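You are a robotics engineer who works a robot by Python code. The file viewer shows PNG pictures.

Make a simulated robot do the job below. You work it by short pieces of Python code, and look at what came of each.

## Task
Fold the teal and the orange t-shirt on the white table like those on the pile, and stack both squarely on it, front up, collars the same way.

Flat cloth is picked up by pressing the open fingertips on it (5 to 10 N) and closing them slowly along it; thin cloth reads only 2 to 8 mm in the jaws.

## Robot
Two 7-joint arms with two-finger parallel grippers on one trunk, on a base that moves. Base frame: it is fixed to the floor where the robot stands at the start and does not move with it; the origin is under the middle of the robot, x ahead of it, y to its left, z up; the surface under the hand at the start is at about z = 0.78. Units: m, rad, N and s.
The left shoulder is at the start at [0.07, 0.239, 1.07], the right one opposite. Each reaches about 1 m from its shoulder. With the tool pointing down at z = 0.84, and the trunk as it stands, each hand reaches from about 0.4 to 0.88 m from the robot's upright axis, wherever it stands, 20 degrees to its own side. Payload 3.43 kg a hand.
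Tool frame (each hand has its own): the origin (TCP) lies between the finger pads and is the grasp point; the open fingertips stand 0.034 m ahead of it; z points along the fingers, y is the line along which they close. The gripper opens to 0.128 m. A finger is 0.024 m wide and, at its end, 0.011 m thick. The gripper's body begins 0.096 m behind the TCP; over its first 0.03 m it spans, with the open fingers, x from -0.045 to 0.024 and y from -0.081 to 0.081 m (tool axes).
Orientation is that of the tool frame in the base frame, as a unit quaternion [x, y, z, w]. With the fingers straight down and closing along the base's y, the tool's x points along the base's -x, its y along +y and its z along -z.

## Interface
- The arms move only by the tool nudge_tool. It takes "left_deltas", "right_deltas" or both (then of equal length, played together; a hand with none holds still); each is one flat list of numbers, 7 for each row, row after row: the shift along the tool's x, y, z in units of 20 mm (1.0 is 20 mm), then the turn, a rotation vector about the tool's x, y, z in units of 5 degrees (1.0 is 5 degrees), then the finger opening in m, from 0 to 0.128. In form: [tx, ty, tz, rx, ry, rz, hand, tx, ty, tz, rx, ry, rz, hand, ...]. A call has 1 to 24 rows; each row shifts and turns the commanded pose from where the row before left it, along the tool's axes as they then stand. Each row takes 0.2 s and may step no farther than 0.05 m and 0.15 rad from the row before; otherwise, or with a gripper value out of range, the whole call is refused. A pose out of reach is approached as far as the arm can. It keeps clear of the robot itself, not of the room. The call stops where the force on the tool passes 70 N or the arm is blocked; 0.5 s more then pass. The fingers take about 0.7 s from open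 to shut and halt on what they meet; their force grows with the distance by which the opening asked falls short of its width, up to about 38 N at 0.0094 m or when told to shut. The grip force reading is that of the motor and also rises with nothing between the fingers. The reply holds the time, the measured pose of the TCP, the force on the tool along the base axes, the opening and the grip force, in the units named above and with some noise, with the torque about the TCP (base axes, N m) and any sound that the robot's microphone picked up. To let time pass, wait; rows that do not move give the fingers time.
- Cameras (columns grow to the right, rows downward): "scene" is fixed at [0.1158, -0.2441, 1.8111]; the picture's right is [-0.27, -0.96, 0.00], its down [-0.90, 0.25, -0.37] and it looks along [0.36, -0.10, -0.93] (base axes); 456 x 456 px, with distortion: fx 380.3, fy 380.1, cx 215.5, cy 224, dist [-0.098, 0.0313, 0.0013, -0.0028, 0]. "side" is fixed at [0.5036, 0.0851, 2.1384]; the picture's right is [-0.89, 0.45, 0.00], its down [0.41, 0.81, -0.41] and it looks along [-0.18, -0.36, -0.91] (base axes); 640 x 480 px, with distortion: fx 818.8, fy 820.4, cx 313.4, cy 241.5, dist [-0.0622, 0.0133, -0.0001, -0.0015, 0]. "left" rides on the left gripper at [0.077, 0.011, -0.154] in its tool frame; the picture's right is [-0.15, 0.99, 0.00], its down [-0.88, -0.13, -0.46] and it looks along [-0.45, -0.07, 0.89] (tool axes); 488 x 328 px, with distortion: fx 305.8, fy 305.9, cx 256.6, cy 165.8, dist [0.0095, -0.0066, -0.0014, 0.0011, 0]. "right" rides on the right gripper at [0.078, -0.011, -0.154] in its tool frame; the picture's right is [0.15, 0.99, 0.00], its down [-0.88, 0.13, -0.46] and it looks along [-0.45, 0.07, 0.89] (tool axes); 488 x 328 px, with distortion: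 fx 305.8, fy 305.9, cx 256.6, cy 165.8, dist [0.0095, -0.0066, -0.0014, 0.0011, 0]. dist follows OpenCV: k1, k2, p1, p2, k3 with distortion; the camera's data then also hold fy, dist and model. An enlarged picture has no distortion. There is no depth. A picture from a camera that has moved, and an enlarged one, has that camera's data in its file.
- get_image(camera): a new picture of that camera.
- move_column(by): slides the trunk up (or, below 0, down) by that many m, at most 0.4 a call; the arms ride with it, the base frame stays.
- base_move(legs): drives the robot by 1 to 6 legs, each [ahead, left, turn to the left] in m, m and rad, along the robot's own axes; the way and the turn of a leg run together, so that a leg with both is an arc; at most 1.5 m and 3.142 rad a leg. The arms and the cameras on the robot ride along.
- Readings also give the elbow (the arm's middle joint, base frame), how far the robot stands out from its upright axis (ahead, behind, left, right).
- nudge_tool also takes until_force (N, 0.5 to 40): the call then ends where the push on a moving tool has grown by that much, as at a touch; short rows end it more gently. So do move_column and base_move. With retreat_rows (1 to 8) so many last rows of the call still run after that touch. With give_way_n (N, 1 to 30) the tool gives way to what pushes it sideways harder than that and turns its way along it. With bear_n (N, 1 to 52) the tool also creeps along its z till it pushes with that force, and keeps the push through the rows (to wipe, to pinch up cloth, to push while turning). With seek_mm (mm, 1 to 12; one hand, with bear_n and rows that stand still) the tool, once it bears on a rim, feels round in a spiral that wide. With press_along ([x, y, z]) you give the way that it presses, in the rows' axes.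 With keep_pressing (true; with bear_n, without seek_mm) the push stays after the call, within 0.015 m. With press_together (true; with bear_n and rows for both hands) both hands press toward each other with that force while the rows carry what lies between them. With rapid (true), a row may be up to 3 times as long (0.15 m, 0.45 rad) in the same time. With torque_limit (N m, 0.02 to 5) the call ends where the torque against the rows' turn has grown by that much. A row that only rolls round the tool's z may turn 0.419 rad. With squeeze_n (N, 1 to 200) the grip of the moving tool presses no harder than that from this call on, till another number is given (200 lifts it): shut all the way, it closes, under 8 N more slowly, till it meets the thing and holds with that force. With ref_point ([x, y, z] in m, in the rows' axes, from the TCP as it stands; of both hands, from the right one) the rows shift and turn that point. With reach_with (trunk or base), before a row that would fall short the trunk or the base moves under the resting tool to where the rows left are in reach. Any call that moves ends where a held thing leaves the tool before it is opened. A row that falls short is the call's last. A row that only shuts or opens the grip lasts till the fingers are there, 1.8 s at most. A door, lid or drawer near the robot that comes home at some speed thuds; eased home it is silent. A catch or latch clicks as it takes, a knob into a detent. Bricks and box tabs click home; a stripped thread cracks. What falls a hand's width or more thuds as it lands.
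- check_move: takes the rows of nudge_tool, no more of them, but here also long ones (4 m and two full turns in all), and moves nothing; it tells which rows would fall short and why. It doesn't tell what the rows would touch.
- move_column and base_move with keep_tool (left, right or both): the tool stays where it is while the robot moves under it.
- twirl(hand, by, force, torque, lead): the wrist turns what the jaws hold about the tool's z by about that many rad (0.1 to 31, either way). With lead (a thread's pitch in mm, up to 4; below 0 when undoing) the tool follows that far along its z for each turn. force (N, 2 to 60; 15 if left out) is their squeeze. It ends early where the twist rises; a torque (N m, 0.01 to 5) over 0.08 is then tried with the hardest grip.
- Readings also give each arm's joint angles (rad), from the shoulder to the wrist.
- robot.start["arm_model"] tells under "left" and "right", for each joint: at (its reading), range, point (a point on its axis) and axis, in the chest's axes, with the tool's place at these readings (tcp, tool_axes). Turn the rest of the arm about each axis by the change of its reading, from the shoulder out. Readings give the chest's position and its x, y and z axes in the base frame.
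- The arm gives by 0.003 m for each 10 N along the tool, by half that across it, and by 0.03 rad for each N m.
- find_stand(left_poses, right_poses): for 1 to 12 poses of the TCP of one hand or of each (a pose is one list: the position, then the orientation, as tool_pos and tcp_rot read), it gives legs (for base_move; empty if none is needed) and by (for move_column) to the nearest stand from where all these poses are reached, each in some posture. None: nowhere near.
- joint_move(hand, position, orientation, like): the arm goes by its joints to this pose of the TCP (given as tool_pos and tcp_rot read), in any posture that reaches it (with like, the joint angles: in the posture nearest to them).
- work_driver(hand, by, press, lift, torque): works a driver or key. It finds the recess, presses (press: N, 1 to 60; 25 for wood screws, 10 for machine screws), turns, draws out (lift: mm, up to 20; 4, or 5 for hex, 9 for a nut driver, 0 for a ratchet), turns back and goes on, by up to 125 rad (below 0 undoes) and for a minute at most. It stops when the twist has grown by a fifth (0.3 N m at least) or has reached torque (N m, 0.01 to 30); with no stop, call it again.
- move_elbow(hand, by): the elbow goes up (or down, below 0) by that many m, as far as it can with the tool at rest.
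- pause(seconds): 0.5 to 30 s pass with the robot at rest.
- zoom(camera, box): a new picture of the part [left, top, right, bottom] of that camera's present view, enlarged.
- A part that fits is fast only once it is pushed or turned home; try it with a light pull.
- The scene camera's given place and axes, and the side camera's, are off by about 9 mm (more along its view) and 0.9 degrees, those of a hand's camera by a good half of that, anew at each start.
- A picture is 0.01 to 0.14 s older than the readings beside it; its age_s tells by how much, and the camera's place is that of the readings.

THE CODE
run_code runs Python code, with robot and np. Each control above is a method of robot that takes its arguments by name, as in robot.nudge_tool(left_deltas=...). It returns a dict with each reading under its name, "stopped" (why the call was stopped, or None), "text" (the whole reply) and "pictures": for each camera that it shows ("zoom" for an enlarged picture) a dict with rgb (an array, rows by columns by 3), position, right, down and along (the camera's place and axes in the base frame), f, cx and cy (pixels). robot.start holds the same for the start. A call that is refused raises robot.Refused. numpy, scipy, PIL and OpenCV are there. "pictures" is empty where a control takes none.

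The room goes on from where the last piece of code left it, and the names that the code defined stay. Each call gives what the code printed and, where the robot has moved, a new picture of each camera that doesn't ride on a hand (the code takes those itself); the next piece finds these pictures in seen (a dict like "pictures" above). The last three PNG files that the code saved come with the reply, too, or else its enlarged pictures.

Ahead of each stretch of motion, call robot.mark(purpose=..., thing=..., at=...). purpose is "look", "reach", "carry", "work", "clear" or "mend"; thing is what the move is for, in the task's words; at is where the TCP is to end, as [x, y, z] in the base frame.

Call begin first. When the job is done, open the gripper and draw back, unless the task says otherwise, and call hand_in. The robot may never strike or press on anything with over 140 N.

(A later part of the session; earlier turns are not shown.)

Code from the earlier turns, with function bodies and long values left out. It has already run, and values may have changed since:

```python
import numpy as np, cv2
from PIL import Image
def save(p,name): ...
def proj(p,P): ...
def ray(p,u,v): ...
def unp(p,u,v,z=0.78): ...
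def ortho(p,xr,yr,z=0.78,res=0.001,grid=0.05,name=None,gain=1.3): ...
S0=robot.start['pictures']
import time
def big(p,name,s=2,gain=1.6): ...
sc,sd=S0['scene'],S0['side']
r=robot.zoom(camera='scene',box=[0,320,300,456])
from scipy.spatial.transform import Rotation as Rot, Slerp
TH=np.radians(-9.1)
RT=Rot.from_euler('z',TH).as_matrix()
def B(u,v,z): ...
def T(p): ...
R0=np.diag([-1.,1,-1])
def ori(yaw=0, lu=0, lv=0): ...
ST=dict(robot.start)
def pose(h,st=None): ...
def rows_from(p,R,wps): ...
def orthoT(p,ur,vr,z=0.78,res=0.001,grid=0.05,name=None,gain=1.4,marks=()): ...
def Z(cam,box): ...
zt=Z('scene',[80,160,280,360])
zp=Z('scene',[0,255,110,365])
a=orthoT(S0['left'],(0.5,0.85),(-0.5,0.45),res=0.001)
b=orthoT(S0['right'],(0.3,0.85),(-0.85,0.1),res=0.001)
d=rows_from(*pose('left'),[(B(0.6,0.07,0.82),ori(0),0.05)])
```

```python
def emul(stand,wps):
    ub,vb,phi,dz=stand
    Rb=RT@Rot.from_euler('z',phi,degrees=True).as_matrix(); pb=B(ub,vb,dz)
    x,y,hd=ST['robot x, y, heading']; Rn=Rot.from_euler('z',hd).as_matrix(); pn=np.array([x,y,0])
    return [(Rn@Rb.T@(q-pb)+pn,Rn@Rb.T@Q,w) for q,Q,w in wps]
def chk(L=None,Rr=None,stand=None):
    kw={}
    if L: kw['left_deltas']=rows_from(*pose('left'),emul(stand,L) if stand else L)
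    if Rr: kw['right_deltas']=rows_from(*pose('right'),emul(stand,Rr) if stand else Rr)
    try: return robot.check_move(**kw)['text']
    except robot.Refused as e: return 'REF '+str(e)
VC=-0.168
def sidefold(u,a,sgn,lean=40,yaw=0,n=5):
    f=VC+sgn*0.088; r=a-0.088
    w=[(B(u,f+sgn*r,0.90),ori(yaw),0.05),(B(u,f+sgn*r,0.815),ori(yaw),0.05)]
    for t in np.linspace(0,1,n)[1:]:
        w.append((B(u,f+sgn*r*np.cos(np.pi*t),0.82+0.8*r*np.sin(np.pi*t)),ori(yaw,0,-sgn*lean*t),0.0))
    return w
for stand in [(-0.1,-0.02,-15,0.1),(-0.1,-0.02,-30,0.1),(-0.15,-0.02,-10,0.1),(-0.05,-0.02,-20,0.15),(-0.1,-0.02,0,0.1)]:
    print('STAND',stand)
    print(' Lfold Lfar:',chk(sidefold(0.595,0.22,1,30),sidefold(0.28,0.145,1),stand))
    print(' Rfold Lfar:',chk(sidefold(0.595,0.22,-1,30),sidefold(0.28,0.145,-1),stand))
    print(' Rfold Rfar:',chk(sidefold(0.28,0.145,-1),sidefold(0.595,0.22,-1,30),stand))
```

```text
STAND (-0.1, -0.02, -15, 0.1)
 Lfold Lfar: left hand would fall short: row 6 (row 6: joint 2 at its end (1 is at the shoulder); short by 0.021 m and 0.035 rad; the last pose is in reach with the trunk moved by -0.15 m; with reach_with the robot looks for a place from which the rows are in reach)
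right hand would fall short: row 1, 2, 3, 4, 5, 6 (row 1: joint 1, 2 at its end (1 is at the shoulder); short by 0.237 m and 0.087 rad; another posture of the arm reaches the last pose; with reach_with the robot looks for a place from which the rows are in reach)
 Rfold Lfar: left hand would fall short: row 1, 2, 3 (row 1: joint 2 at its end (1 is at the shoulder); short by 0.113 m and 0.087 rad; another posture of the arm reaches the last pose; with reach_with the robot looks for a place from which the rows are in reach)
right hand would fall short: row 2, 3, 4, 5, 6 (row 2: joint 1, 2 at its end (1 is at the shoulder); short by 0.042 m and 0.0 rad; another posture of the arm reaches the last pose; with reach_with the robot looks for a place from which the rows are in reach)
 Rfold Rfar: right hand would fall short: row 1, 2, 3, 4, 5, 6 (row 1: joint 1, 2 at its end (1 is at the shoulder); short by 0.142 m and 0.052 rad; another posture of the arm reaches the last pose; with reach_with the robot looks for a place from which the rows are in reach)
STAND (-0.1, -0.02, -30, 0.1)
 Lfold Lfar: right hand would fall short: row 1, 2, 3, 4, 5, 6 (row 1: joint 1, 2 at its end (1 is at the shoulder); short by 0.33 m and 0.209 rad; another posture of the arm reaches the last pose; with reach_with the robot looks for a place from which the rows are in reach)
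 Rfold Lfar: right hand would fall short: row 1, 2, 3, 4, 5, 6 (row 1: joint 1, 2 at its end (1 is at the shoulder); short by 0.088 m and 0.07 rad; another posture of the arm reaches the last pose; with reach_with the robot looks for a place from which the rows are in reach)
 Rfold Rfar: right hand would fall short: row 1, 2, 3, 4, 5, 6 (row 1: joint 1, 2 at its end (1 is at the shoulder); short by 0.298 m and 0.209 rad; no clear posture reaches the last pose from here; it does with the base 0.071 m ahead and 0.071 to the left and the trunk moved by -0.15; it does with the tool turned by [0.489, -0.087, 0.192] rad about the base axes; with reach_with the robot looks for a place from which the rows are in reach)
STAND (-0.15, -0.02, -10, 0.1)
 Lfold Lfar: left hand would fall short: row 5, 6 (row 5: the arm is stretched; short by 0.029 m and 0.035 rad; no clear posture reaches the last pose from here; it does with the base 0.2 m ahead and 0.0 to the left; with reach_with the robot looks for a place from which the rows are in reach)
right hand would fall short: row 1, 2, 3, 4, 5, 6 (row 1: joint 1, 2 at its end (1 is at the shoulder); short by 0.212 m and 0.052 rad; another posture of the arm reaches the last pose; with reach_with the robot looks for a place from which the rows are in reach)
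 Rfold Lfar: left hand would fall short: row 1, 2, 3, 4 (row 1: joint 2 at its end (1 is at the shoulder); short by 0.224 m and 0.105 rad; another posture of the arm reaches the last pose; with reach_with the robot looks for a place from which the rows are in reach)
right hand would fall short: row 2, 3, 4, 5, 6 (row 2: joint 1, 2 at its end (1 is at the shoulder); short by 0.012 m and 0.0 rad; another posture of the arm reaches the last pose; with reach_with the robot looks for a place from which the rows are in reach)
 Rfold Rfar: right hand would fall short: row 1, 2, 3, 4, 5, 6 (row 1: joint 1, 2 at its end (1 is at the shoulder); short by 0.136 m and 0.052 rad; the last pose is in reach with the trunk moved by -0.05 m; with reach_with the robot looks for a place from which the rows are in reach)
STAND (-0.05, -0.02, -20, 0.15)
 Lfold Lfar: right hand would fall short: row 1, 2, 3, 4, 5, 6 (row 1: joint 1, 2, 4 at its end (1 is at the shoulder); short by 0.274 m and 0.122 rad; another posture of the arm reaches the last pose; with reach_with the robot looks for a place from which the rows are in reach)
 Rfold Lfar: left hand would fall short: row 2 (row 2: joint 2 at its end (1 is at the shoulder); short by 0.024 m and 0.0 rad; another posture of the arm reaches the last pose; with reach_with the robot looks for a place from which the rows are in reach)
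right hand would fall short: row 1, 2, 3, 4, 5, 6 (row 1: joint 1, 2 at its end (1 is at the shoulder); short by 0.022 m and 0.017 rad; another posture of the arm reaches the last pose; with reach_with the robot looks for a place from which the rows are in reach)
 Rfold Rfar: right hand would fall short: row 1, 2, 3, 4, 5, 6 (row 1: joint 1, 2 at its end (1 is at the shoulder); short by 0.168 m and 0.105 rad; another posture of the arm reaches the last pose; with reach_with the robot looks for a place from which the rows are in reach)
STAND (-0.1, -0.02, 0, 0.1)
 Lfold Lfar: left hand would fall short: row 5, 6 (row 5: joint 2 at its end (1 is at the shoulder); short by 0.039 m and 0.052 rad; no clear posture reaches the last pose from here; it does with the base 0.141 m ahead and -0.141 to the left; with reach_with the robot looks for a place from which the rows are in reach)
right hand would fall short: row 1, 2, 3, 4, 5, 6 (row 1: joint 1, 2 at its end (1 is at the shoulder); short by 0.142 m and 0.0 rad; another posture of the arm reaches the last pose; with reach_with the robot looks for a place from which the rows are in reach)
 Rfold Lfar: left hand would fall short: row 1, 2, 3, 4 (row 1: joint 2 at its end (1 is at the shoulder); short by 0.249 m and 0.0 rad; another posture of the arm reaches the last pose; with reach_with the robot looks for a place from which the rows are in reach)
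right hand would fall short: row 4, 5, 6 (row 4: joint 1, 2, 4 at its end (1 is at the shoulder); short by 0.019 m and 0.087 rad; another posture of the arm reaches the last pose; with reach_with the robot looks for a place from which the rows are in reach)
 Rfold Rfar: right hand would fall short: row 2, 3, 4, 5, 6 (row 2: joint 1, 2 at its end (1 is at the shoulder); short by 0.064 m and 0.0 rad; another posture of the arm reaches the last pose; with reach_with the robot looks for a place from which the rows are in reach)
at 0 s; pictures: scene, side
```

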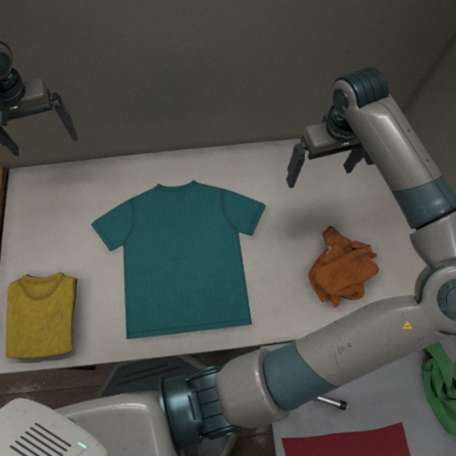

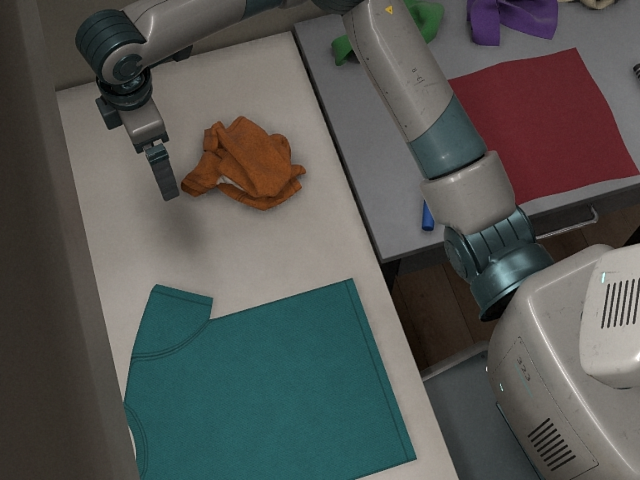

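```python
AM=robot.start['arm_model']
def rotm(a,t):
    K=np.array([[0,-a[2],a[1]],[a[2],0,-a[0]],[-a[1],a[0],0]]); return np.eye(3)+np.sin(t)*K+(1-np.cos(t))*K@K
MD={}
for h in ('left','right'):
    m=AM[h]; ax=np.array(m['axis']); ax/=np.linalg.norm(ax,axis=1)[:,None]
    MD[h]=dict(at=np.array(m['at']),lo=np.array(m['range'])[:,0],hi=np.array(m['range'])[:,1],pt=np.array(m['point']),ax=ax,tcp=np.array(m['tcp']),R=Rot.from_matrix(np.array(m['tool_axes']).T).as_matrix())
def fk(h,q):
    m=MD[h]; R=np.eye(3); t=np.zeros(3); P=[];A=[]
    for i in range(7):
        P.append(R@m['pt'][i]+t); A.append(R@m['ax'][i])
        Ri=rotm(m['ax'][i],q[i]-m['at'][i]); t=R@(m['pt'][i]-Ri@m['pt'][i])+t; R=R@Ri
    return R@m['tcp']+t,R@m['R'],np.array(P),np.array(A)
def ik(h,p,R,q0,it=60):
    m=MD[h]; q=np.array(q0,float)
    for k in range(it):
        x,X,P,A=fk(h,q)
        e=np.r_[p-x,0.3*Rot.from_matrix(R@X.T).as_rotvec()]
        if np.linalg.norm(e)<2e-4: break
        J=np.vstack([np.cross(A,x-P).T,0.3*A.T])
        dq=J.T@np.linalg.solve(J@J.T+1e-4*np.eye(6),e)
        n=np.abs(dq).max()
        if n>0.3: dq*=0.3/n
        q=np.clip(q+dq,m['lo'],m['hi'])
    return q,np.linalg.norm(e)
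def to_chest(p,R,stand=None):
    if stand is None:
        C=np.array(ST['chest axes']).T; c=np.array(ST['chest position'])
    else:
        ub,vb,phi,dz=stand; C=RT@Rot.from_euler('z',phi,degrees=True).as_matrix(); c=B(ub,vb,1.069+dz)
    return C.T@(p-c),C.T@R
for h in ('left','right'):
    x,X,P,A=fk(h,np.zeros(7)); print(h,np.round(P,3),np.round(A,2),x)
rng=np.random.default_rng(0)
def sols(h,p,R,n=40):
    m=MD[h]; out=[]
    for i in range(n):
        q,e=ik(h,p,R,rng.uniform(m['lo'],m['hi']))
        if e<1e-3: out.append(q)
    return out
p,R=to_chest(B(0.28,-0.02,0.815),ori(0),(-0.12,-0.02,-15,0.05))
for q in sorted(sols('right',p,R,100),key=lambda q:q[0])[::2]: print(np.round(q,2),np.round(fk('right',q)[2][3],2))
```

```text
left [[ 0.066  0.166  0.   ]
 [ 0.066  0.242 -0.   ]
 [ 0.067  0.241 -0.129]
 [ 0.1    0.241 -0.428]
 [ 0.068  0.241 -0.536]
 [ 0.069  0.24  -0.765]
 [ 0.069  0.24  -0.82 ]] [[ 0. -1.  0.]
 [ 1.  0.  0.]
 [-0.  0.  1.]
 [-0. -1.  0.]
 [-0.  0.  1.]
 [-0. -1.  0.]
 [-0.  0.  1.]] [ 0.06984364  0.23958602 -1.00107326]
right [[ 0.066 -0.161  0.001]
 [ 0.066 -0.237  0.001]
 [ 0.067 -0.237 -0.127]
 [ 0.1   -0.238 -0.427]
 [ 0.068 -0.238 -0.535]
 [ 0.069 -0.239 -0.764]
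 [ 0.069 -0.239 -0.819]] [[ 0. -1.  0.]
 [-1.  0. -0.]
 [ 0. -0. -1.]
 [-0. -1.  0.]
 [ 0. -0. -1.]
 [-0. -1.  0.]
 [ 0. -0. -1.]] [ 0.06970047 -0.23948302 -0.99990423]
[ 1.06 -0.01 -1.29  2.01 -1.96  2.01 -1.55] [ 0.44 -0.2  -0.2 ]
[ 1.06 -0.01 -1.29  2.01 -1.95  2.01 -1.55] [ 0.44 -0.2  -0.2 ]
[ 1.06 -0.01 -1.29  2.01 -1.95  2.01 -1.55] [ 0.44 -0.2  -0.2 ]
[ 1.06 -0.01 -1.29  2.01  1.19 -2.01  1.59] [ 0.44 -0.2  -0.2 ]
[ 1.06 -0.01 -1.29  2.01  1.19 -2.01  1.59] [ 0.44 -0.2  -0.2 ]
[ 1.06 -0.01 -1.29  2.01  1.19 -2.01  1.59] [ 0.44 -0.2  -0.2 ]
[ 1.08 -0.   -1.32  2.01 -1.94  1.98 -1.53] [ 0.45 -0.21 -0.19]
[ 1.29  0.03 -1.51  2.01 -1.8   1.73 -1.45] [ 0.48 -0.22 -0.11]
[ 1.71 -0.03 -1.9   2.01 -1.58  1.2  -1.39] [ 0.49 -0.19  0.05]
[ 1.92 -0.12 -2.09  2.01  1.69 -0.93  1.73] [ 0.47 -0.16  0.13]
[ 2.01 -0.18 -2.18  2.01 -1.37  0.79 -1.44] [ 0.45 -0.13  0.16]
[ 2.12 -0.26 -2.27  2.01 -1.25  0.63 -1.51] [ 0.42 -0.1   0.2 ]
[ 2.28 -0.4  -2.4   2.01 -0.95  0.41 -1.73] [ 0.38 -0.05  0.23]
at 0 s; pictures: none, as the robot has not moved
```

```python
def margin(h,q):
    m=MD[h]; d=np.minimum(q-m['lo'],m['hi']-q); d[3]=min(d[3],(q[3]-0.25)*0.6); return d[:6].min()
def ikn(h,p,R,q0,it=40):
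    m=MD[h]; q,e=ik(h,p,R,q0)
    if e>1e-3: return q,-e*5
    best=(margin(h,q),q)
    step=0.15
    for k in range(it):
        x,X,P,A=fk(h,best[1]); J=np.vstack([np.cross(A,x-P).T,A.T]); n=np.linalg.svd(J)[2][-1]
        imp=False
        for s in (1,-1):
            q2,e=ik(h,p,R,best[1]+s*step*n,8)
            if e<1e-3 and margin(h,q2)>best[0]+1e-4: best=(margin(h,q2),q2); imp=True; break
        if not imp:
            step/=2.5
            if step<0.03: break
    return best[1],best[0]
SEED={'left':np.array([1.4,0.4,-1.5,1.5,1.6,-1.6,0.5]),'right':np.array([1.4,0.4,-1.5,1.5,1.6,-1.6,0.5])}
def evalp(h,p,R,stand):
    pc,Rc=to_chest(p,R,stand); m=MD[h]; lo,hi=m['lo'].copy(),m['hi'].copy()
    m['lo'][6]=-9;m['hi'][6]=9
    q,mg=ikn(h,pc,Rc,SEED[h]); m['lo'][:]=lo;m['hi'][:]=hi
    return q,mg
z0=0.815
POS={'Lf_sl0':('left',B(0.595,0.05,z0),ori(0)),'Lf_sl1':('left',B(0.595,-0.21,z0),ori(0,0,-30)),
'Lf_h0':('right',B(0.28,-0.02,z0),ori(0)),'Lf_h1':('right',B(0.28,-0.14,z0),ori(0,0,-40)),
'Rf_sl0':('right',B(0.595,-0.39,z0),ori(0)),'Rf_sl1':('right',B(0.595,-0.125,z0),ori(0,0,30)),
'Rf_h0':('left',B(0.28,-0.315,z0),ori(0)),'Rf_h1':('left',B(0.28,-0.195,z0),ori(0,0,40)),
'H_l0':('left',B(0.67,-0.10,z0),ori(-90,0,15)),'H_r0':('right',B(0.67,-0.235,z0),ori(90,0,-15)),
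'H_l1':('left',B(0.29,-0.10,z0),ori(-90,-35,15)),'H_r1':('right',B(0.29,-0.235,z0),ori(90,-35,-15)),
'P_l':('left',B(0.42,0.28,z0+0.05),ori(-90,20,15)),'P_r':('right',B(0.42,0.15,z0+0.05),ori(90,20,-15))}
t0=time.time()
print(list(POS))
res=[]
for ub in (-0.05,-0.12,-0.19):
  for phi in (0,-12,-24):
    for dz in (0.0,0.1):
        stand=(ub,-0.02,phi,dz)
        mg=[evalp(*POS[k],stand)[1] for k in POS]
        print(stand,' '.join('%5.2f'%x for x in mg))
print(time.time()-t0)
```

```text
['Lf_sl0', 'Lf_sl1', 'Lf_h0', 'Lf_h1', 'Rf_sl0', 'Rf_sl1', 'Rf_h0', 'Rf_h1', 'H_l0', 'H_r0', 'H_l1', 'H_r1', 'P_l', 'P_r']
(-0.05, -0.02, 0, 0.0)  0.67 -1.34  0.13 -0.29  0.64  0.42 -0.16  0.21  0.45  0.62 -0.03 -1.49  0.56  0.45
(-0.05, -0.02, 0, 0.1)  0.71 -0.80  0.19  0.02  0.72  0.45 -0.12  0.31  0.40  0.58  0.10 -0.82  0.62  0.44
(-0.05, -0.02, -12, 0.0)  0.66  0.08  0.27  0.04  0.65  0.26  0.16  0.07  0.63  0.44 -0.26 -0.95  0.45  0.19
(-0.05, -0.02, -12, 0.1)  0.71 -0.05  0.32  0.15  0.62  0.26  0.17  0.18  0.59  0.40  0.00 -0.48  0.48  0.18
(-0.05, -0.02, -24, 0.0)  0.61  0.34  0.27  0.19  0.49 -0.09  0.37 -0.20  0.77  0.16 -0.51 -0.48  0.35 -0.25
(-0.05, -0.02, -24, 0.1)  0.66  0.37  0.30  0.29  0.46 -0.23  0.38  0.05  0.73  0.01 -0.22 -0.12  0.38 -0.26
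(-0.12, -0.02, 0, 0.0)  0.57 -1.08  0.30  0.10  0.59  0.40 -0.04  0.37 -0.01  0.36  0.10 -0.77  0.55  0.40
(-0.12, -0.02, 0, 0.1)  0.53 -1.15  0.35  0.20  0.56  0.41 -0.03  0.47 -0.08  0.30  0.20 -0.34  0.63  0.39
(-0.12, -0.02, -12, 0.0)  0.65 -0.26  0.45  0.25  0.42  0.12  0.22  0.22  0.39 -0.04 -0.06 -0.33  0.49  0.10
(-0.12, -0.02, -12, 0.1)  0.69 -0.33  0.48  0.34  0.38  0.04  0.22  0.32  0.34 -0.09  0.08  0.00  0.63  0.10
(-0.12, -0.02, -24, 0.0)  0.64  0.21  0.28  0.41  0.11 -1.32  0.45  0.07  0.58 -0.28 -0.37  0.03  0.57 -0.66
(-0.12, -0.02, -24, 0.1)  0.71  0.08  0.30  0.50 -0.01 -0.98  0.45  0.17  0.54 -0.34 -0.09  0.14  0.59 -0.72
(-0.19, -0.02, 0, 0.0)  0.28 -1.26  0.49  0.31  0.33  0.09 -0.02  0.56 -0.34 -0.13  0.24 -0.17  0.50  0.30
(-0.19, -0.02, 0, 0.1)  0.23 -1.31  0.54  0.40  0.28 -0.04 -0.04  0.65 -0.40 -0.18  0.34  0.05  0.59  0.29
(-0.19, -0.02, -12, 0.0)  0.51 -0.47  0.48  0.47 -0.06 -0.57  0.25  0.39 -0.10 -0.37  0.10  0.08  0.48 -0.35
(-0.19, -0.02, -12, 0.1)  0.48 -0.51  0.48  0.56 -0.11 -0.59  0.25  0.48 -0.15 -0.43  0.20  0.19  0.59 -0.46
(-0.19, -0.02, -24, 0.0)  0.63 -0.17  0.26  0.64 -0.30 -1.34  0.51  0.23  0.32 -0.62 -0.11  0.24  0.39 -0.93
(-0.19, -0.02, -24, 0.1)  0.63 -0.23  0.26  0.73 -0.35 -1.41  0.50  0.33  0.26 -0.68  0.06  0.33  0.57 -1.55
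1.708019733428955
at 0 s; pictures: none, as the robot has not moved
```

```python
LOG=[]
def upd(r,show=True):
    for k,v in r.items():
        if k not in('pictures','text'): ST[k]=v
    if show:
        s='t %.1f stop=%s'%(r.get('t',-1),r['stopped'])
        for h in('left','right'):
            s+='\n %s uvz %s w %.4f grip %.1f F %s q %s'%(h[0],np.round(T(ST[h+'_tool_pos']),4),ST[h+'_width'],ST[h+'_finger_force'],np.round(T(ST[h+'_force']),1),np.round(ST[h+'_joint angles'],2))
        print(s)
    return r
VIEWS=[dict(cam=c,pic=S0[c],st=dict(ST)) for c in('left','right')]
def snap(cam):
    p=robot.get_image(camera=cam)['pictures'][cam]
    VIEWS.append(dict(cam=cam,pic=p,st=dict(ST))); return p
robot.mark(purpose='reach',thing='teal t-shirt',at=list(B(0.595,0.05,0.9)))
r=upd(robot.base_move(legs=[[-0.10,-0.015,-0.403]])); print(r['text'])
pl,pr=snap('left'),snap('right')
Image.fromarray(np.hstack([pl['rgb'],pr['rgb']])).save('hands.png')
```

```text
t 2.3 stop=None
 l uvz [ 0.5879 -0.1868  1.1017] w 0.1282 grip 0.1 F [ 0.7 -0.3  0. ] q [ 2.11 -0.   -1.94  0.81  2.2  -1.7   0.75]
 r uvz [ 0.1975 -0.6895  1.1024] w 0.1282 grip 0.1 F [-0.  -0.4  0.4] q [-0.07  2.09  0.25  1.62  2.09 -1.69  0.16]
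t: 2.3
left_tool_pos: [0.551, -0.2774, 1.1017]
left_tcp_rot: [0.201, 0.98, 0.001, 0.0]
left_force: [0.6, -0.4, 0.0]
left_wrist_torque: [0.07, 0.11, 0.01]
left_width: 0.1282
left_finger_force: 0.1
left_joint angles: [2.108, -0.005, -1.944, 0.806, 2.204, -1.696, 0.752]
left_elbow: [0.39, 0.019, 1.279]
right_tool_pos: [0.086, -0.7121, 1.1024]
right_tcp_rot: [0.202, 0.979, 0.001, -0.002]
right_force: [-0.1, -0.4, 0.4]
right_wrist_torque: [0.09, -0.02, 0.0]
right_width: 0.1282
right_finger_force: 0.1
right_joint angles: [-0.072, 2.086, 0.246, 1.616, 2.094, -1.691, 0.161]
right_elbow: [-0.233, -0.6, 1.285]
trunk travel left (down, up): [-0.55, 0.39]
robot x, y, heading: [-0.0955, 0.0063, -0.407]
stands out: [0.76, 0.3, 0.3, 0.69]
chest position: [-0.0967, 0.0014, 1.0693]
chest axes: [[0.9185, -0.3954, -0.004], [0.3954, 0.9185, 0.002], [0.0028, -0.0034, 1.0]]
at 2 s; pictures: scene, side, hands.png
```

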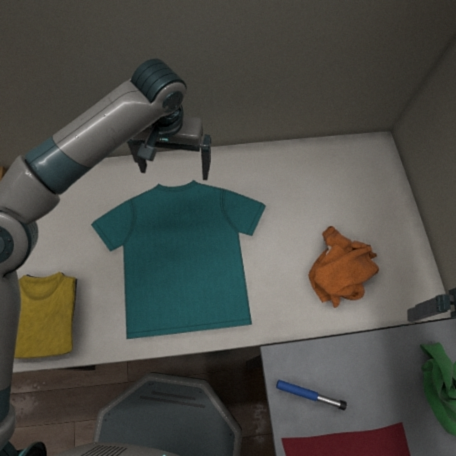

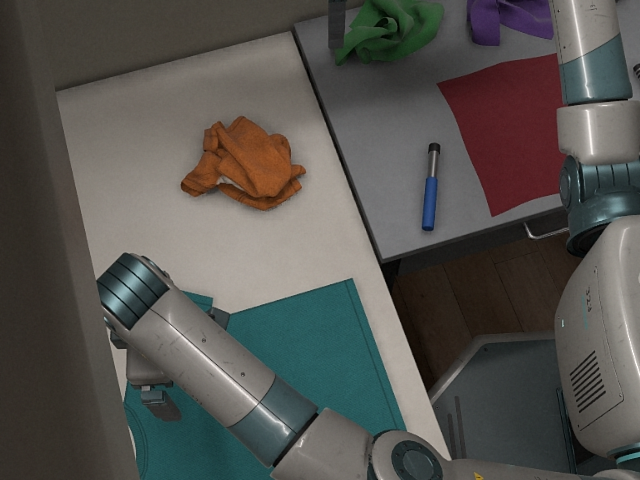

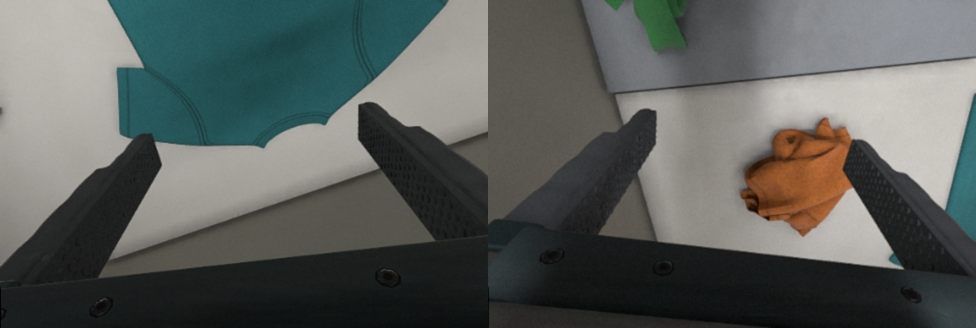

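```python
from scipy.interpolate import PchipInterpolator
def densify(h,wps,n,ease=True,ts=None):
    p,R=pose(h); w=CW[h]
    P=np.array([p]+[x[0] for x in wps]); Rs=[R]+[x[1] for x in wps]; W=np.array([w]+[x[2] for x in wps])
    if ts is None:
        d=[max(np.linalg.norm(P[i+1]-P[i]),0.3*Rot.from_matrix(Rs[i].T@Rs[i+1]).magnitude(),1e-3) for i in range(len(P)-1)]
        ts=np.r_[0,np.cumsum(d)]/np.sum(d)
    else: ts=np.r_[0,ts]
    s=np.arange(1,n+1)/n
    if ease: s=0.5*s+0.5*(0.5-0.5*np.cos(np.pi*s))
    s=np.clip(s,0,1); ts[-1]=1
    PP=PchipInterpolator(ts,P)(s) if len(P)>2 else P[0]+s[:,None]*(P[1]-P[0])
    RR=Slerp(ts,Rot.from_matrix(np.array(Rs)))(s).as_matrix(); WW=np.interp(s,ts,W)
    return [(PP[i],RR[i],WW[i]) for i in range(n)]
CW={'left':0.128,'right':0.128}
def steps(h,d):
    a=np.array(rows_from(*pose(h),d)).reshape(-1,7)
    return np.linalg.norm(a[:,:3],axis=1).max()*0.02,np.radians(np.linalg.norm(a[:,3:6],axis=1).max()*5)
def plan(L=None,R=None,vmax=0.042,wmax=0.135,ease=True,ts=None,nmin=2):
    W={h:x for h,x in(('left',L),('right',R)) if x}
    for n in range(nmin,200):
        D={h:densify(h,x,n,ease,ts) for h,x in W.items()}
        if all(steps(h,d)[0]<=vmax and steps(h,d)[1]<=wmax for h,d in D.items()): return D
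def check(D):
    n=len(next(iter(D.values()))); idx=np.unique(np.round(np.linspace(0,n-1,min(n,24))).astype(int))
    return robot.check_move(**{h+'_deltas':rows_from(*pose(h),[d[i] for i in idx]) for h,d in D.items()})['text']
def run(D,show=True,**kw):
    n=len(next(iter(D.values()))); k=int(np.ceil(n/24)); cuts=np.round(np.linspace(0,n,k+1)).astype(int)
    for a,b in zip(cuts[:-1],cuts[1:]):
        r=robot.nudge_tool(**{h+'_deltas':rows_from(*pose(h),d[a:b]) for h,d in D.items()},**kw)
        for h,d in D.items(): CW[h]=d[b-1][2]
        upd(r,show and (b==n or r['stopped'] is not None))
        if r['stopped']: print(r['text']); break
    for h,d in D.items():
        p,R=pose(h); e=np.linalg.norm(p-d[-1][0]); er=np.degrees(Rot.from_matrix(R.T@d[-1][1]).magnitude())
        if e>0.003 or er>1.5: print('  off',h,np.round(T(p-d[-1][0]),4),round(er,1))
    return r
def go(L=None,R=None,force=False,show=True,kw={},**pk):
    D=plan(L,R,**pk); c=check(D)
    if c!='every row is in reach':
        print('CHECK:',c)
        if not force: raise RuntimeError('not in reach')
    return run(D,show,**kw)
def hands(name='hands.png',s=1.3):
    pl,pr=snap('left'),snap('right')
    im=np.clip(np.hstack([pl['rgb'],pr['rgb']])*1.4,0,255).astype(np.uint8)
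    Image.fromarray(cv2.resize(im,None,fx=s,fy=s,interpolation=cv2.INTER_CUBIC)).save(name); return pl,pr
# plan right posture
pr_,Rr_=B(0.28,-0.03,0.92),ori(0)
q,mg=ikn('right',*to_chest(pr_,Rr_),np.array([1.4,0.3,-1.5,1.8,1.5,-1.6,1.0])); print(np.round(q,2),mg)
q2,mg=ikn('right',*to_chest(pr_,Rr_),np.array([1.4,0.3,-1.5,1.8,-1.5,1.6,-1.0])); print(np.round(q2,2),mg)
D=plan(L=[(B(0.595,0.045,0.92),ori(0),0.05)]); print(len(D['left']),check(D))
```

```text
[ 1.77  0.08 -1.5   2.1   1.79 -1.54  1.78] 0.4113907915172801
[ 1.79  0.08 -1.51  2.1  -1.35  1.53 -1.37] 0.4112667641110739
9 every row is in reach
at 2 s; pictures: scene, side
```

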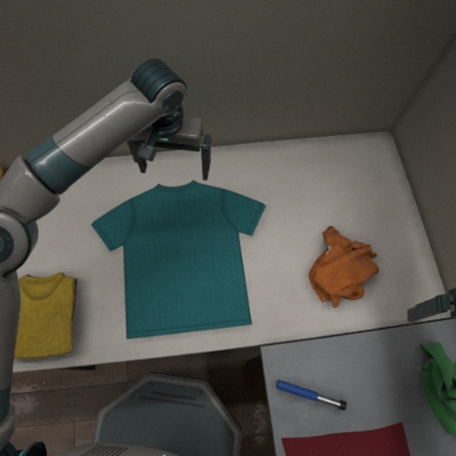

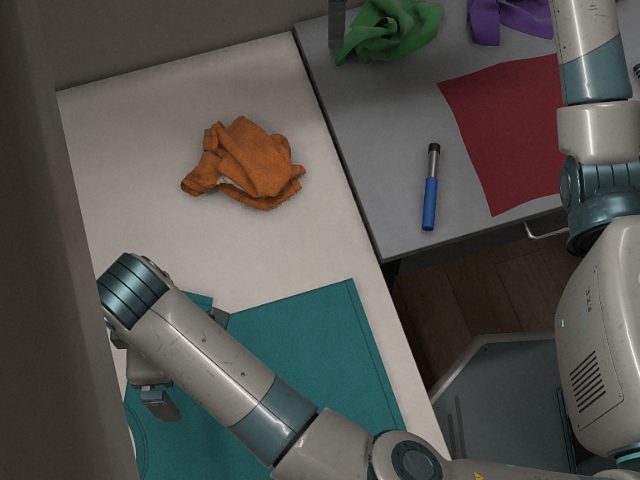

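```python
robot.mark(purpose='reach',thing='teal t-shirt, left sleeve',at=list(B(0.595,0.045,0.92)))
go(L=[(B(0.595,0.045,0.92),ori(0),0.05)])
robot.mark(purpose='reach',thing='teal t-shirt, left hem corner',at=list(B(0.285,-0.04,0.94)))
r=upd(robot.joint_move(hand='right',position=list(B(0.285,-0.04,0.94)),orientation=list(Rot.from_matrix(ori(0)).as_quat()),like=list(q)))
print(r['text'])
hands()
```

```text
t 5.2 stop=None
 l uvz [0.594  0.0457 0.9205] w 0.0500 grip 0.0 F [-0.  -1.  -0.3] q [ 2.07  0.57 -2.14  1.57  2.   -1.3   1.07]
 r uvz [ 0.197  -0.6896  1.1025] w 0.1282 grip 0.1 F [-0.   0.2  0.3] q [-0.07  2.09  0.25  1.61  2.09 -1.69  0.16]
t 11.3 stop=None
 l uvz [0.5941 0.0479 0.9209] w 0.0500 grip 0.0 F [-0.2  0.1 -0.2] q [ 2.07  0.57 -2.14  1.58  2.   -1.31  1.07]
 r uvz [ 0.2859 -0.04    0.9392] w 0.1282 grip 0.1 F [-0.3 -0.2  0.3] q [ 1.79  0.11 -1.46  2.1   1.82 -1.57  1.76]
t: 11.3
left_tool_pos: [0.5942, -0.0467, 0.9209]
left_tcp_rot: [0.08, 0.997, -0.001, 0.001]
left_force: [-0.2, 0.1, -0.2]
left_wrist_torque: [-0.01, -0.04, 0.01]
left_width: 0.05
left_finger_force: 0.0
left_joint angles: [2.07, 0.571, -2.142, 1.576, 1.995, -1.306, 1.073]
left_elbow: [0.452, 0.255, 1.234]
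right_tool_pos: [0.276, -0.0847, 0.9392]
right_tcp_rot: [0.081, 0.997, 0.001, 0.0]
right_force: [-0.3, -0.2, 0.3]
right_wrist_torque: [0.05, -0.06, 0.01]
right_width: 0.1282
right_finger_force: 0.1
right_joint angles: [1.794, 0.11, -1.463, 2.101, 1.824, -1.571, 1.758]
right_elbow: [0.248, -0.422, 1.169]
trunk travel left (down, up): [-0.55, 0.39]
robot x, y, heading: [-0.0955, 0.0063, -0.407]
stands out: [0.71, 0.3, 0.54, 0.33]
chest position: [-0.095, 0.0042, 1.0697]
chest axes: [[0.9185, -0.3954, -0.0044], [0.3954, 0.9185, -0.001], [0.0044, -0.0008, 1.0]]
at 11 s; pictures: scene, side, hands.png
```

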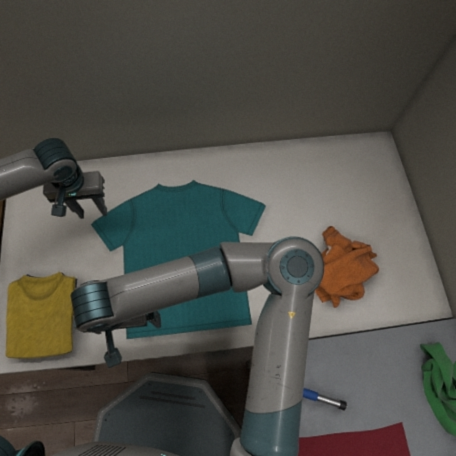

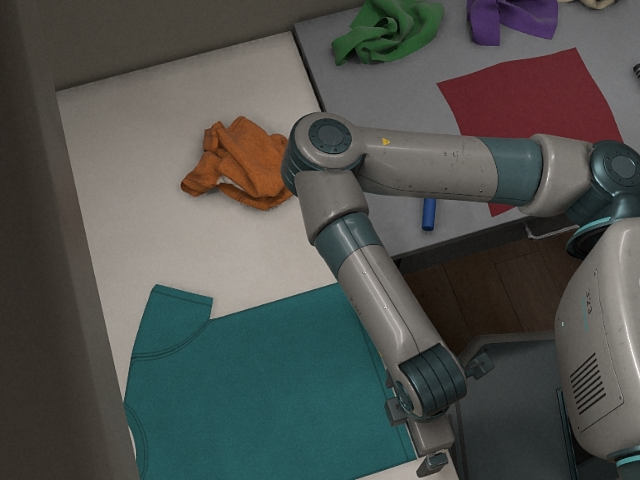

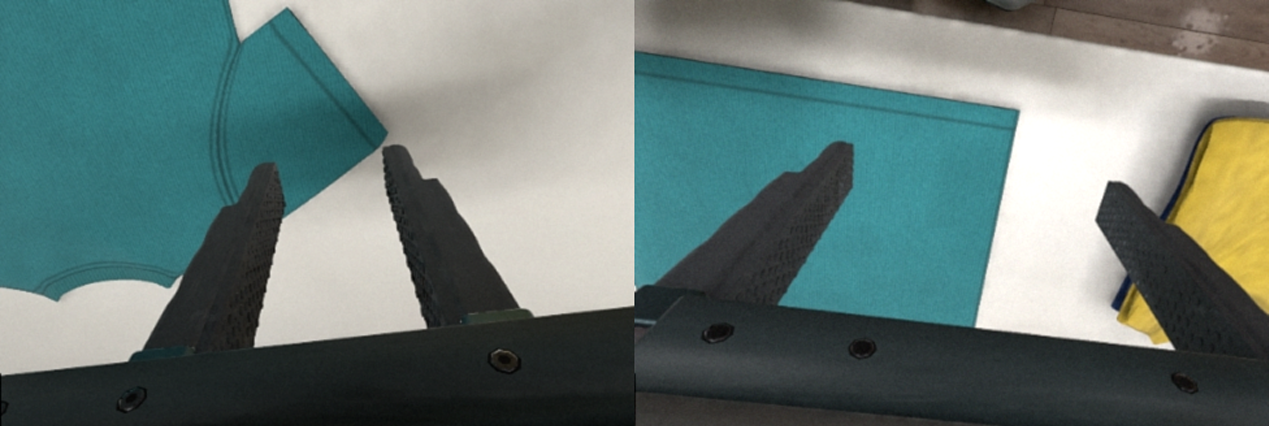

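```python
from scipy.optimize import least_squares
from scipy import ndimage as ndi
def tealness(rgb):
    a=rgb.astype(float); return (a[...,1]+a[...,2]-2*a[...,0])/(a.sum(-1)+20)
def edgepts(p,step=3):
    rgb=cv2.GaussianBlur(p['rgb'],(0,0),0.7); t=tealness(rgb); a=rgb.astype(float)
    m=(t>0.3)&(a[...,1]>45)&(a[...,1]>a[...,2]*0.9)
    lab,n=ndi.label(m)
    if n==0: return np.zeros((0,2))
    sz=ndi.sum(m,lab,range(1,n+1)); m=np.isin(lab,1+np.where(sz>1500)[0]); m=ndi.binary_fill_holes(m)
    sd=ndi.gaussian_filter(m.astype(float),2); gy,gx=np.gradient(sd)
    out=[]
    for c in cv2.findContours(m.astype(np.uint8),cv2.RETR_EXTERNAL,cv2.CHAIN_APPROX_NONE)[0]:
        for x,y in c[::step,0]:
            if x<8 or y<8 or x>m.shape[1]-9 or y>m.shape[0]-9: continue
            nrm=-np.array([gx[y,x],gy[y,x]]); nrm/=np.linalg.norm(nrm)+1e-9
            s=np.linspace(-4,5,37); prof=ndi.map_coordinates(a[...,0],[y+s*nrm[1],x+s*nrm[0]],order=1)
            if prof[-1]<90 or prof[0]>50: continue
            i=np.argmax(np.diff(prof)); th=(prof[0]+prof[-1])/2; j=np.argmax(prof>th)
            out.append([x+s[j]*nrm[0],y+s[j]*nrm[1]])
    return np.array(out)
def rays(p,uv):
    K=np.array([[p['f'],0,p['cx']],[0,p.get('fy',p['f']),p['cy']],[0,0,1]]); D=np.array(p['dist']) if 'dist' in p else np.zeros(5)
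    xy=cv2.undistortPoints(np.asarray(uv,float).reshape(-1,1,2),K,D)[:,0]; return np.c_[xy,np.ones(len(xy))]
def corr(p,c):
    q=dict(p); M=np.array([p['right'],p['down'],p['along']]).T
    q['position']=p['position']+M@c[:3]; M=M@Rot.from_rotvec(c[3:]).as_matrix()
    q['right'],q['down'],q['along']=M.T; return q
def onplane(p,r,z):
    d=r@np.array([p['right'],p['down'],p['along']]); return p['position']+d*((z-p['position'][2])/d[:,2])[:,None]
from scipy.spatial import cKDTree
ref=edgepts(zt,1); refr=rays(zt,ref)
obs=[(v['cam'],v['pic'],rays(v['pic'],edgepts(v['pic']))) for v in VIEWS if len(edgepts(v['pic']))>10]+[('side',S0['side'],rays(S0['side'],edgepts(S0['side'])))]
print([(o[0],len(o[2])) for o in obs])
CI={'scene':0,'side':1,'left':2,'right':3}
sig=np.r_[[.005,.005,.008],[.009]*3,[.005,.005,.008],[.009]*3,[.003]*3,[.005]*3,[.003]*3,[.005]*3,0.006]
def resid(x):
    c=x[:24].reshape(4,6); z=0.782+x[24]
    Pref=onplane(corr(zt,c[0]),refr,z)[:,:2]; tg=np.roll(Pref,-3,0)-np.roll(Pref,3,0); N=np.c_[tg[:,1],-tg[:,0]]; N/=np.linalg.norm(N,axis=1)[:,None]+1e-12
    tr=cKDTree(Pref); out=[x/sig]
    for cam,p,r in obs:
        P=onplane(corr(p,c[CI[cam]]),r,z)[:,:2]; d,i=tr.query(P)
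        e=((P-Pref[i])*N[i]).sum(1)/0.001
        out.append(np.sign(e)*np.sqrt(2*np.log1p(e*e/2))*np.sqrt(12/len(e)))
    return np.concatenate(out)
s=least_squares(resid,np.zeros(25),x_scale=sig,diff_step=None)
CAL=s.x[:24].reshape(4,6); print(np.round(CAL,4),0.782+s.x[24],s.cost)
def C(p,cam): return corr(p,CAL[CI[cam]])
ims=[orthoT(C(zt,'scene'),(0.2,0.75),(-0.45,0.15),z=0.782+s.x[24],res=0.001),orthoT(C(VIEWS[-2]['pic'],'left'),(0.2,0.75),(-0.45,0.15),z=0.782+s.x[24]),orthoT(C(VIEWS[-1]['pic'],'right'),(0.2,0.75),(-0.45,0.15),z=0.782+s.x[24]),orthoT(C(S0['side'],'side'),(0.2,0.75),(-0.45,0.15),z=0.782+s.x[24])]
Image.fromarray(np.vstack([np.hstack(ims[:2]),np.hstack(ims[2:])])).save('a.png')
def tipsimg(v,cal=True):
    h=v['cam']; p=C(v['pic'],h) if cal else v['pic']; x,R=pose(h,v['st']); w=v['st'][h+'_width']
    im=cv2.resize(np.clip(p['rgb']*2.0,0,255).astype(np.uint8),None,fx=3,fy=3,interpolation=cv2.INTER_CUBIC)
    for sy in(-1,1):
        for dx in(-0.012,0,0.012):
            uv=proj(p,x+R@np.array([dx,sy*w/2,0.034])); cv2.circle(im,tuple(np.round((uv+0.5)*3-0.5).astype(int).tolist()),2,(255,0,0),-1)
    return im[200:620,300:1300]
Image.fromarray(np.vstack([tipsimg(VIEWS[-2]),tipsimg(VIEWS[-1])])).save('b.png')
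```

```text
[('left', 70), ('right', 89), ('left', 150), ('left', 115), ('right', 128), ('side', 189)]
[[-0.0012 -0.003  -0.0027  0.0024  0.0073  0.0061]
 [-0.002  -0.0013 -0.0008  0.0054 -0.0092 -0.0019]
 [ 0.0007 -0.0001  0.0047 -0.0088  0.0045  0.0017]
 [-0.0026  0.0004 -0.0028 -0.      0.0045  0.003 ]] 0.7839140162159974 10.543804353693774
at 11 s; pictures: a.png, b.png
```

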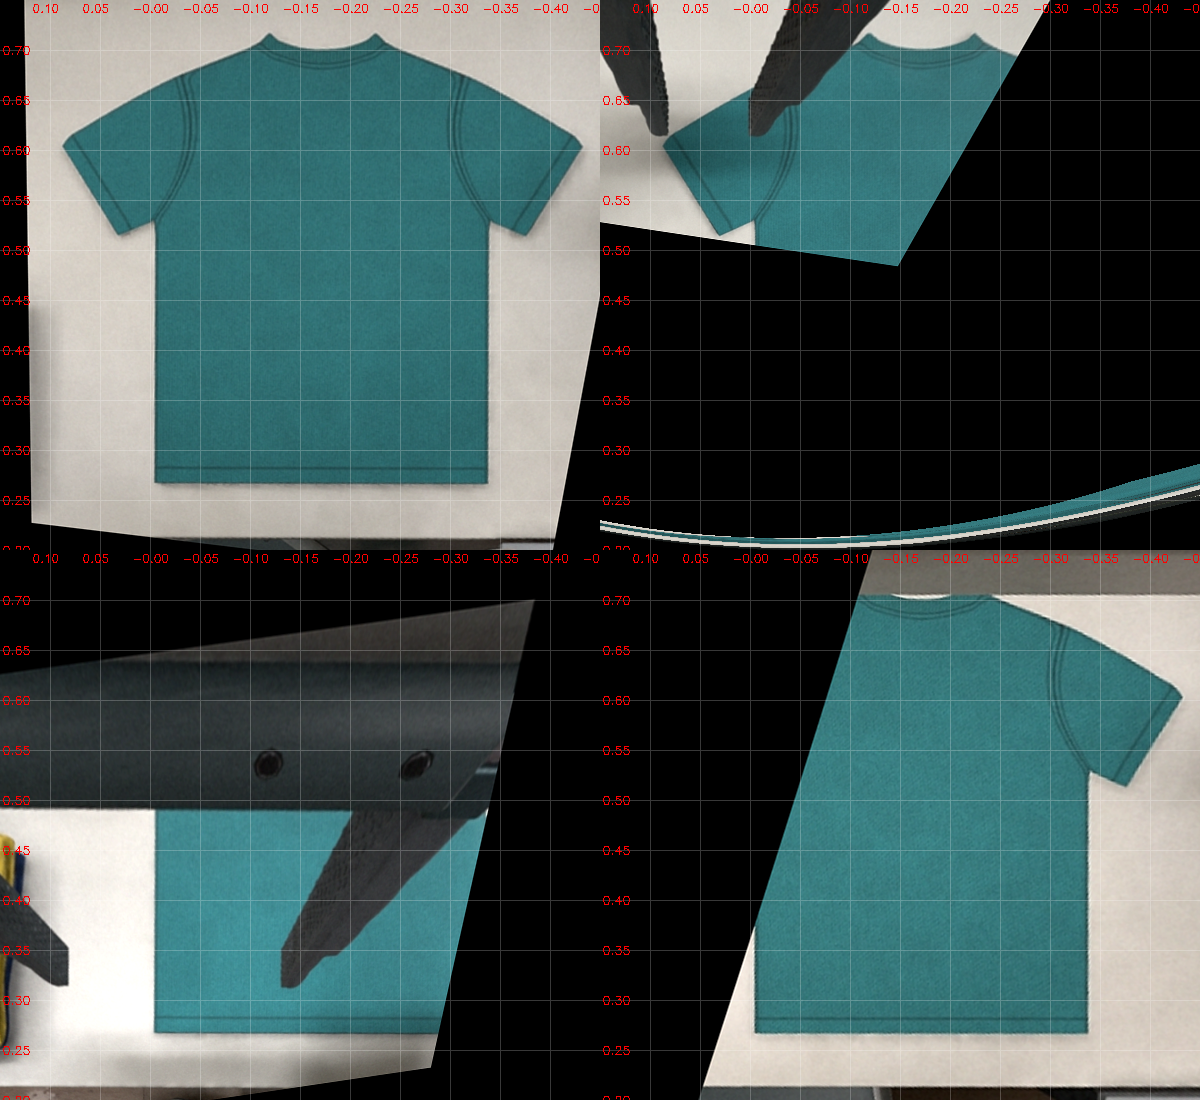

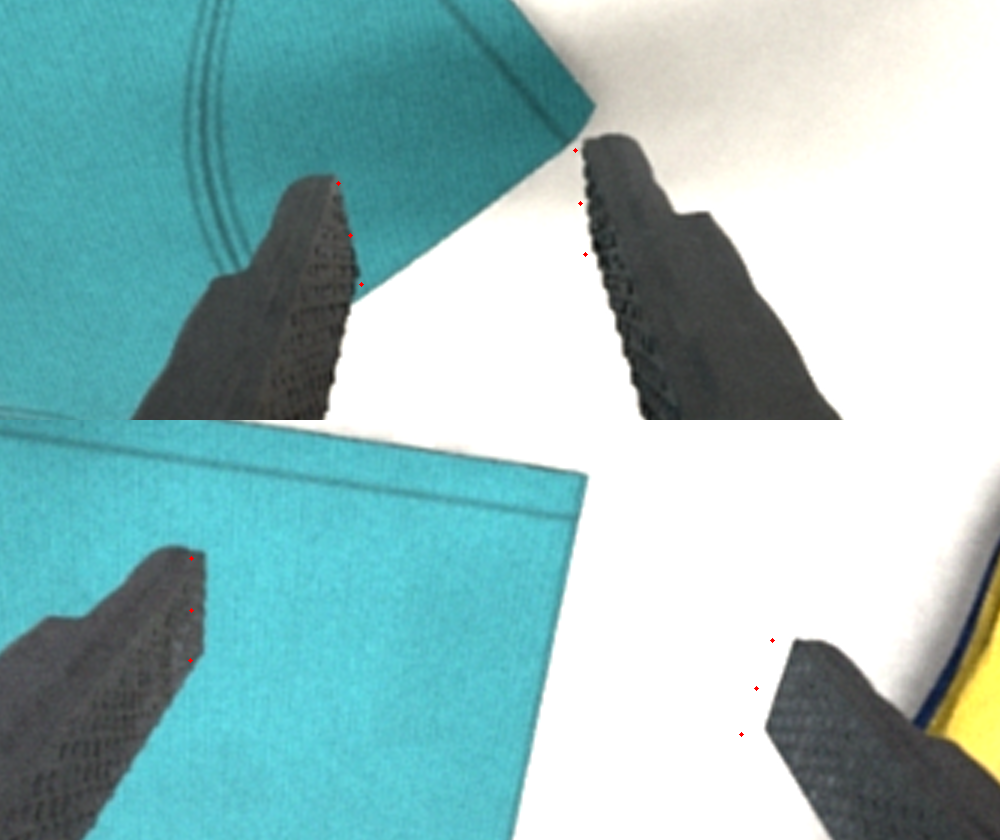

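```python
def px(x,y): return np.array([(x+300+0.5)/3-0.5,(y+200+0.5)/3-0.5])
TIP=[]
for v,pts in ((VIEWS[-2],[(-1,.012,334,177),(-1,-.012,358,280),(1,.012,583,141)]),(VIEWS[-1],[(-1,.012,204,132),(-1,-.012,204,232),(1,.012,796,220),(1,-.012,766,308)])):
    h=v['cam']; x,R=pose(h,v['st']); w=v['st'][h+'_width']
    for sy,dx,a,b in pts: TIP.append((h,v['pic'],x+R@np.array([dx,sy*w/2,0.034]),px(a,b)))
def resid2(x):
    c=x[:24].reshape(4,6)
    return np.r_[resid(x),np.concatenate([(proj(corr(p,c[CI[h]]),P)-uv)/1.2 for h,p,P,uv in TIP])]
s=least_squares(resid2,s.x,x_scale=sig)
CAL=s.x[:24].reshape(4,6); print(np.round(CAL,4),0.782+s.x[24],s.cost, np.round(resid2(s.x)[-14:],1))
ZC=0.782+s.x[24]
Pref=onplane(C(zt,'scene'),refr,ZC)@RT
poly=cv2.approxPolyDP((Pref[:,:2]*1000).astype(np.float32).reshape(-1,1,2),3,True)[:,0]/1000
print(np.round(poly,4))
```

```text
[[ 0.0031 -0.0021  0.0024  0.0049  0.0048  0.005 ]
 [-0.0028 -0.0012  0.0028  0.0049 -0.0116 -0.003 ]
 [ 0.      0.0005  0.0091 -0.0108  0.0051  0.0013]
 [-0.0066  0.0009  0.0003 -0.0013  0.0058  0.0012]] 0.779246114309368 21.473761771759445 [ 1.  -0.3  0.8 -0.2 -0.9  0.2  0.2 -0.2 -0.4  1.  -0.7 -1.2 -1.3  0.9]
[[ 0.6137 -0.4302]
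 [ 0.6685 -0.3397]
 [ 0.7072 -0.2457]
 [ 0.7208 -0.2267]
 [ 0.7078 -0.2002]
 [ 0.7048 -0.1675]
 [ 0.7089 -0.1431]
 [ 0.7205 -0.1195]
 [ 0.7071 -0.1015]
 [ 0.6682 -0.0076]
 [ 0.6176  0.0792]
 [ 0.6049  0.0851]
 [ 0.5196  0.0316]
 [ 0.5306 -0.0053]
 [ 0.2716 -0.0067]
 [ 0.27   -0.338 ]
 [ 0.5316 -0.3433]
 [ 0.5196 -0.379 ]
 [ 0.6052 -0.4329]]
at 11 s; pictures: none, as the robot has not moved
```

```python
VC=-0.173
tl=B(0.603,0.048,0.824); tr=B(0.286,-0.034,0.824)
robot.mark(purpose='reach',thing='teal t-shirt, left sleeve and hem corner',at=list(tl))
go(L=[(tl,ori(0),0.044)],R=[(B(0.286,-0.035,0.86),ori(0),0.04),(tr,ori(0),0.04)],vmax=0.025)
def still(hs,n): return {h+'_deltas':[0,0,0,0,0,0,CW[h]]*n for h in hs}
r=upd(robot.nudge_tool(**still(('left','right'),6),bear_n=7)); print(r['text'][:400])
hands()
```

```text
t 13.9 stop=None
 l uvz [0.6022 0.0458 0.8246] w 0.0457 grip 0.0 F [ 0.1 -0.4 -0.3] q [ 1.93  0.56 -2.18  1.57  1.9  -1.18  1.1 ]
 r uvz [ 0.2852 -0.0343  0.8243] w 0.0396 grip 0.1 F [-0.4 -0.4  0.7] q [ 1.62  0.08 -1.64  2.13  1.58 -1.49  1.79]
t 15.8 stop=None
 l uvz [0.6025 0.046  0.8168] w 0.0418 grip 0.8 F [-0.6 -0.3  7.3] q [ 1.91  0.55 -2.18  1.56  1.89 -1.17  1.1 ]
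 r uvz [ 0.285  -0.0346  0.8162] w 0.0396 grip 0.0 F [ 0.4 -0.2  8.9] q [ 1.61  0.08 -1.66  2.13  1.56 -1.48  1.79]
t: 15.8
left_tool_pos: [0.6022, -0.0499, 0.8168]
left_tcp_rot: [0.078, 0.997, 0.0, -0.001]
left_force: [-0.6, -0.2, 7.3]
left_mean force: [-0.36, 0.05, 4.59]
left_wrist_torque: [0.11, -0.04, -0.02]
left_width: 0.0418
left_finger_force: 0.8
left_joint angles: [1.909, 0.553, -2.178, 1.559, 1.887, -1.168, 1.105]
left_elbow: [0.473, 0.24, 1.178]
right_tool_pos: [0.2759, -0.0792, 0.8162]
right_tcp_rot:
at 16 s; pictures: scene, side, hands.png
```

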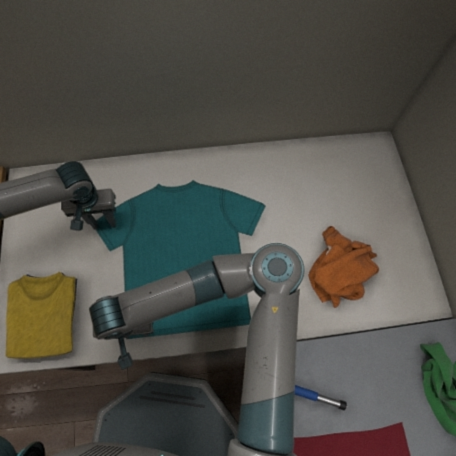

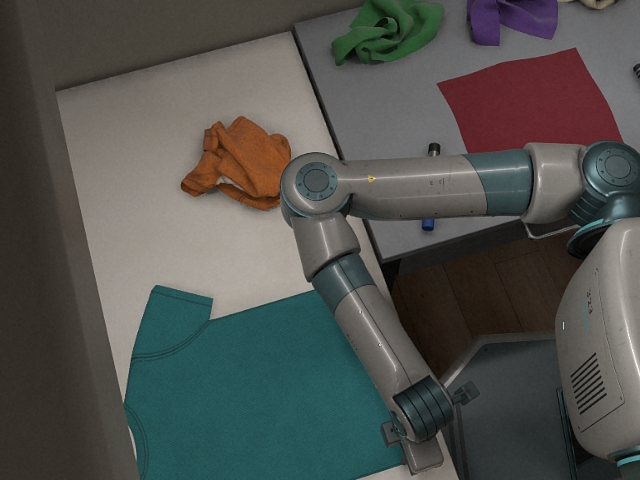

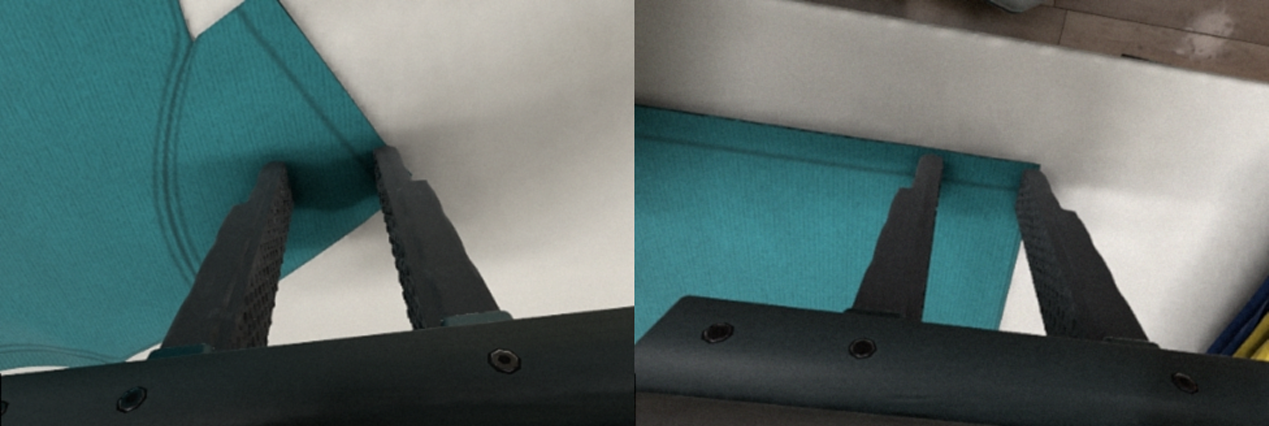

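```python
def pinch(dirs,bear=7,n=8,frac=0.5,tail=3):
    # dirs: hand -> table-frame direction of the finger that stays put (or None)
    kw={}
    for h,dv in dirs.items():
        p,R=pose(h); w0=ST[h+'_width']; rows=[]
        sh=np.zeros(3) if dv is None else R.T@(RT@np.array(dv,float))*(w0-0.006)*frac/n/0.02
        sh[2]=0
        for i in range(n+tail):
            w=max(0,w0*(1-(i+0.0)/(n-0.0))) if i>0 else CW[h]
            rows+=list(map(float,sh if i<n else np.zeros(3)))+[0,0,0,float(w)]
        kw[h+'_deltas']=rows
    r=upd(robot.nudge_tool(**kw,bear_n=bear))
    for h in dirs: CW[h]=0.0
    return r
robot.mark(purpose='work',thing='teal t-shirt: pinch the left side',at=list(B(0.603,0.028,0.816)))
r=pinch({'left':(0,-1,0),'right':(0,-1,0)})
hands()
```

```text
t 18.6 stop=None
 l uvz [0.6024 0.0287 0.8169] w 0.0032 grip 37.7 F [0.8 0.9 6.1] q [ 1.9   0.52 -2.16  1.54  1.89 -1.17  1.12]
 r uvz [ 0.2851 -0.0507  0.8164] w 0.0032 grip 37.7 F [0.5 1.4 7.9] q [ 1.61  0.12 -1.66  2.16  1.56 -1.48  1.78]
at 19 s; pictures: scene, side, hands.png
```

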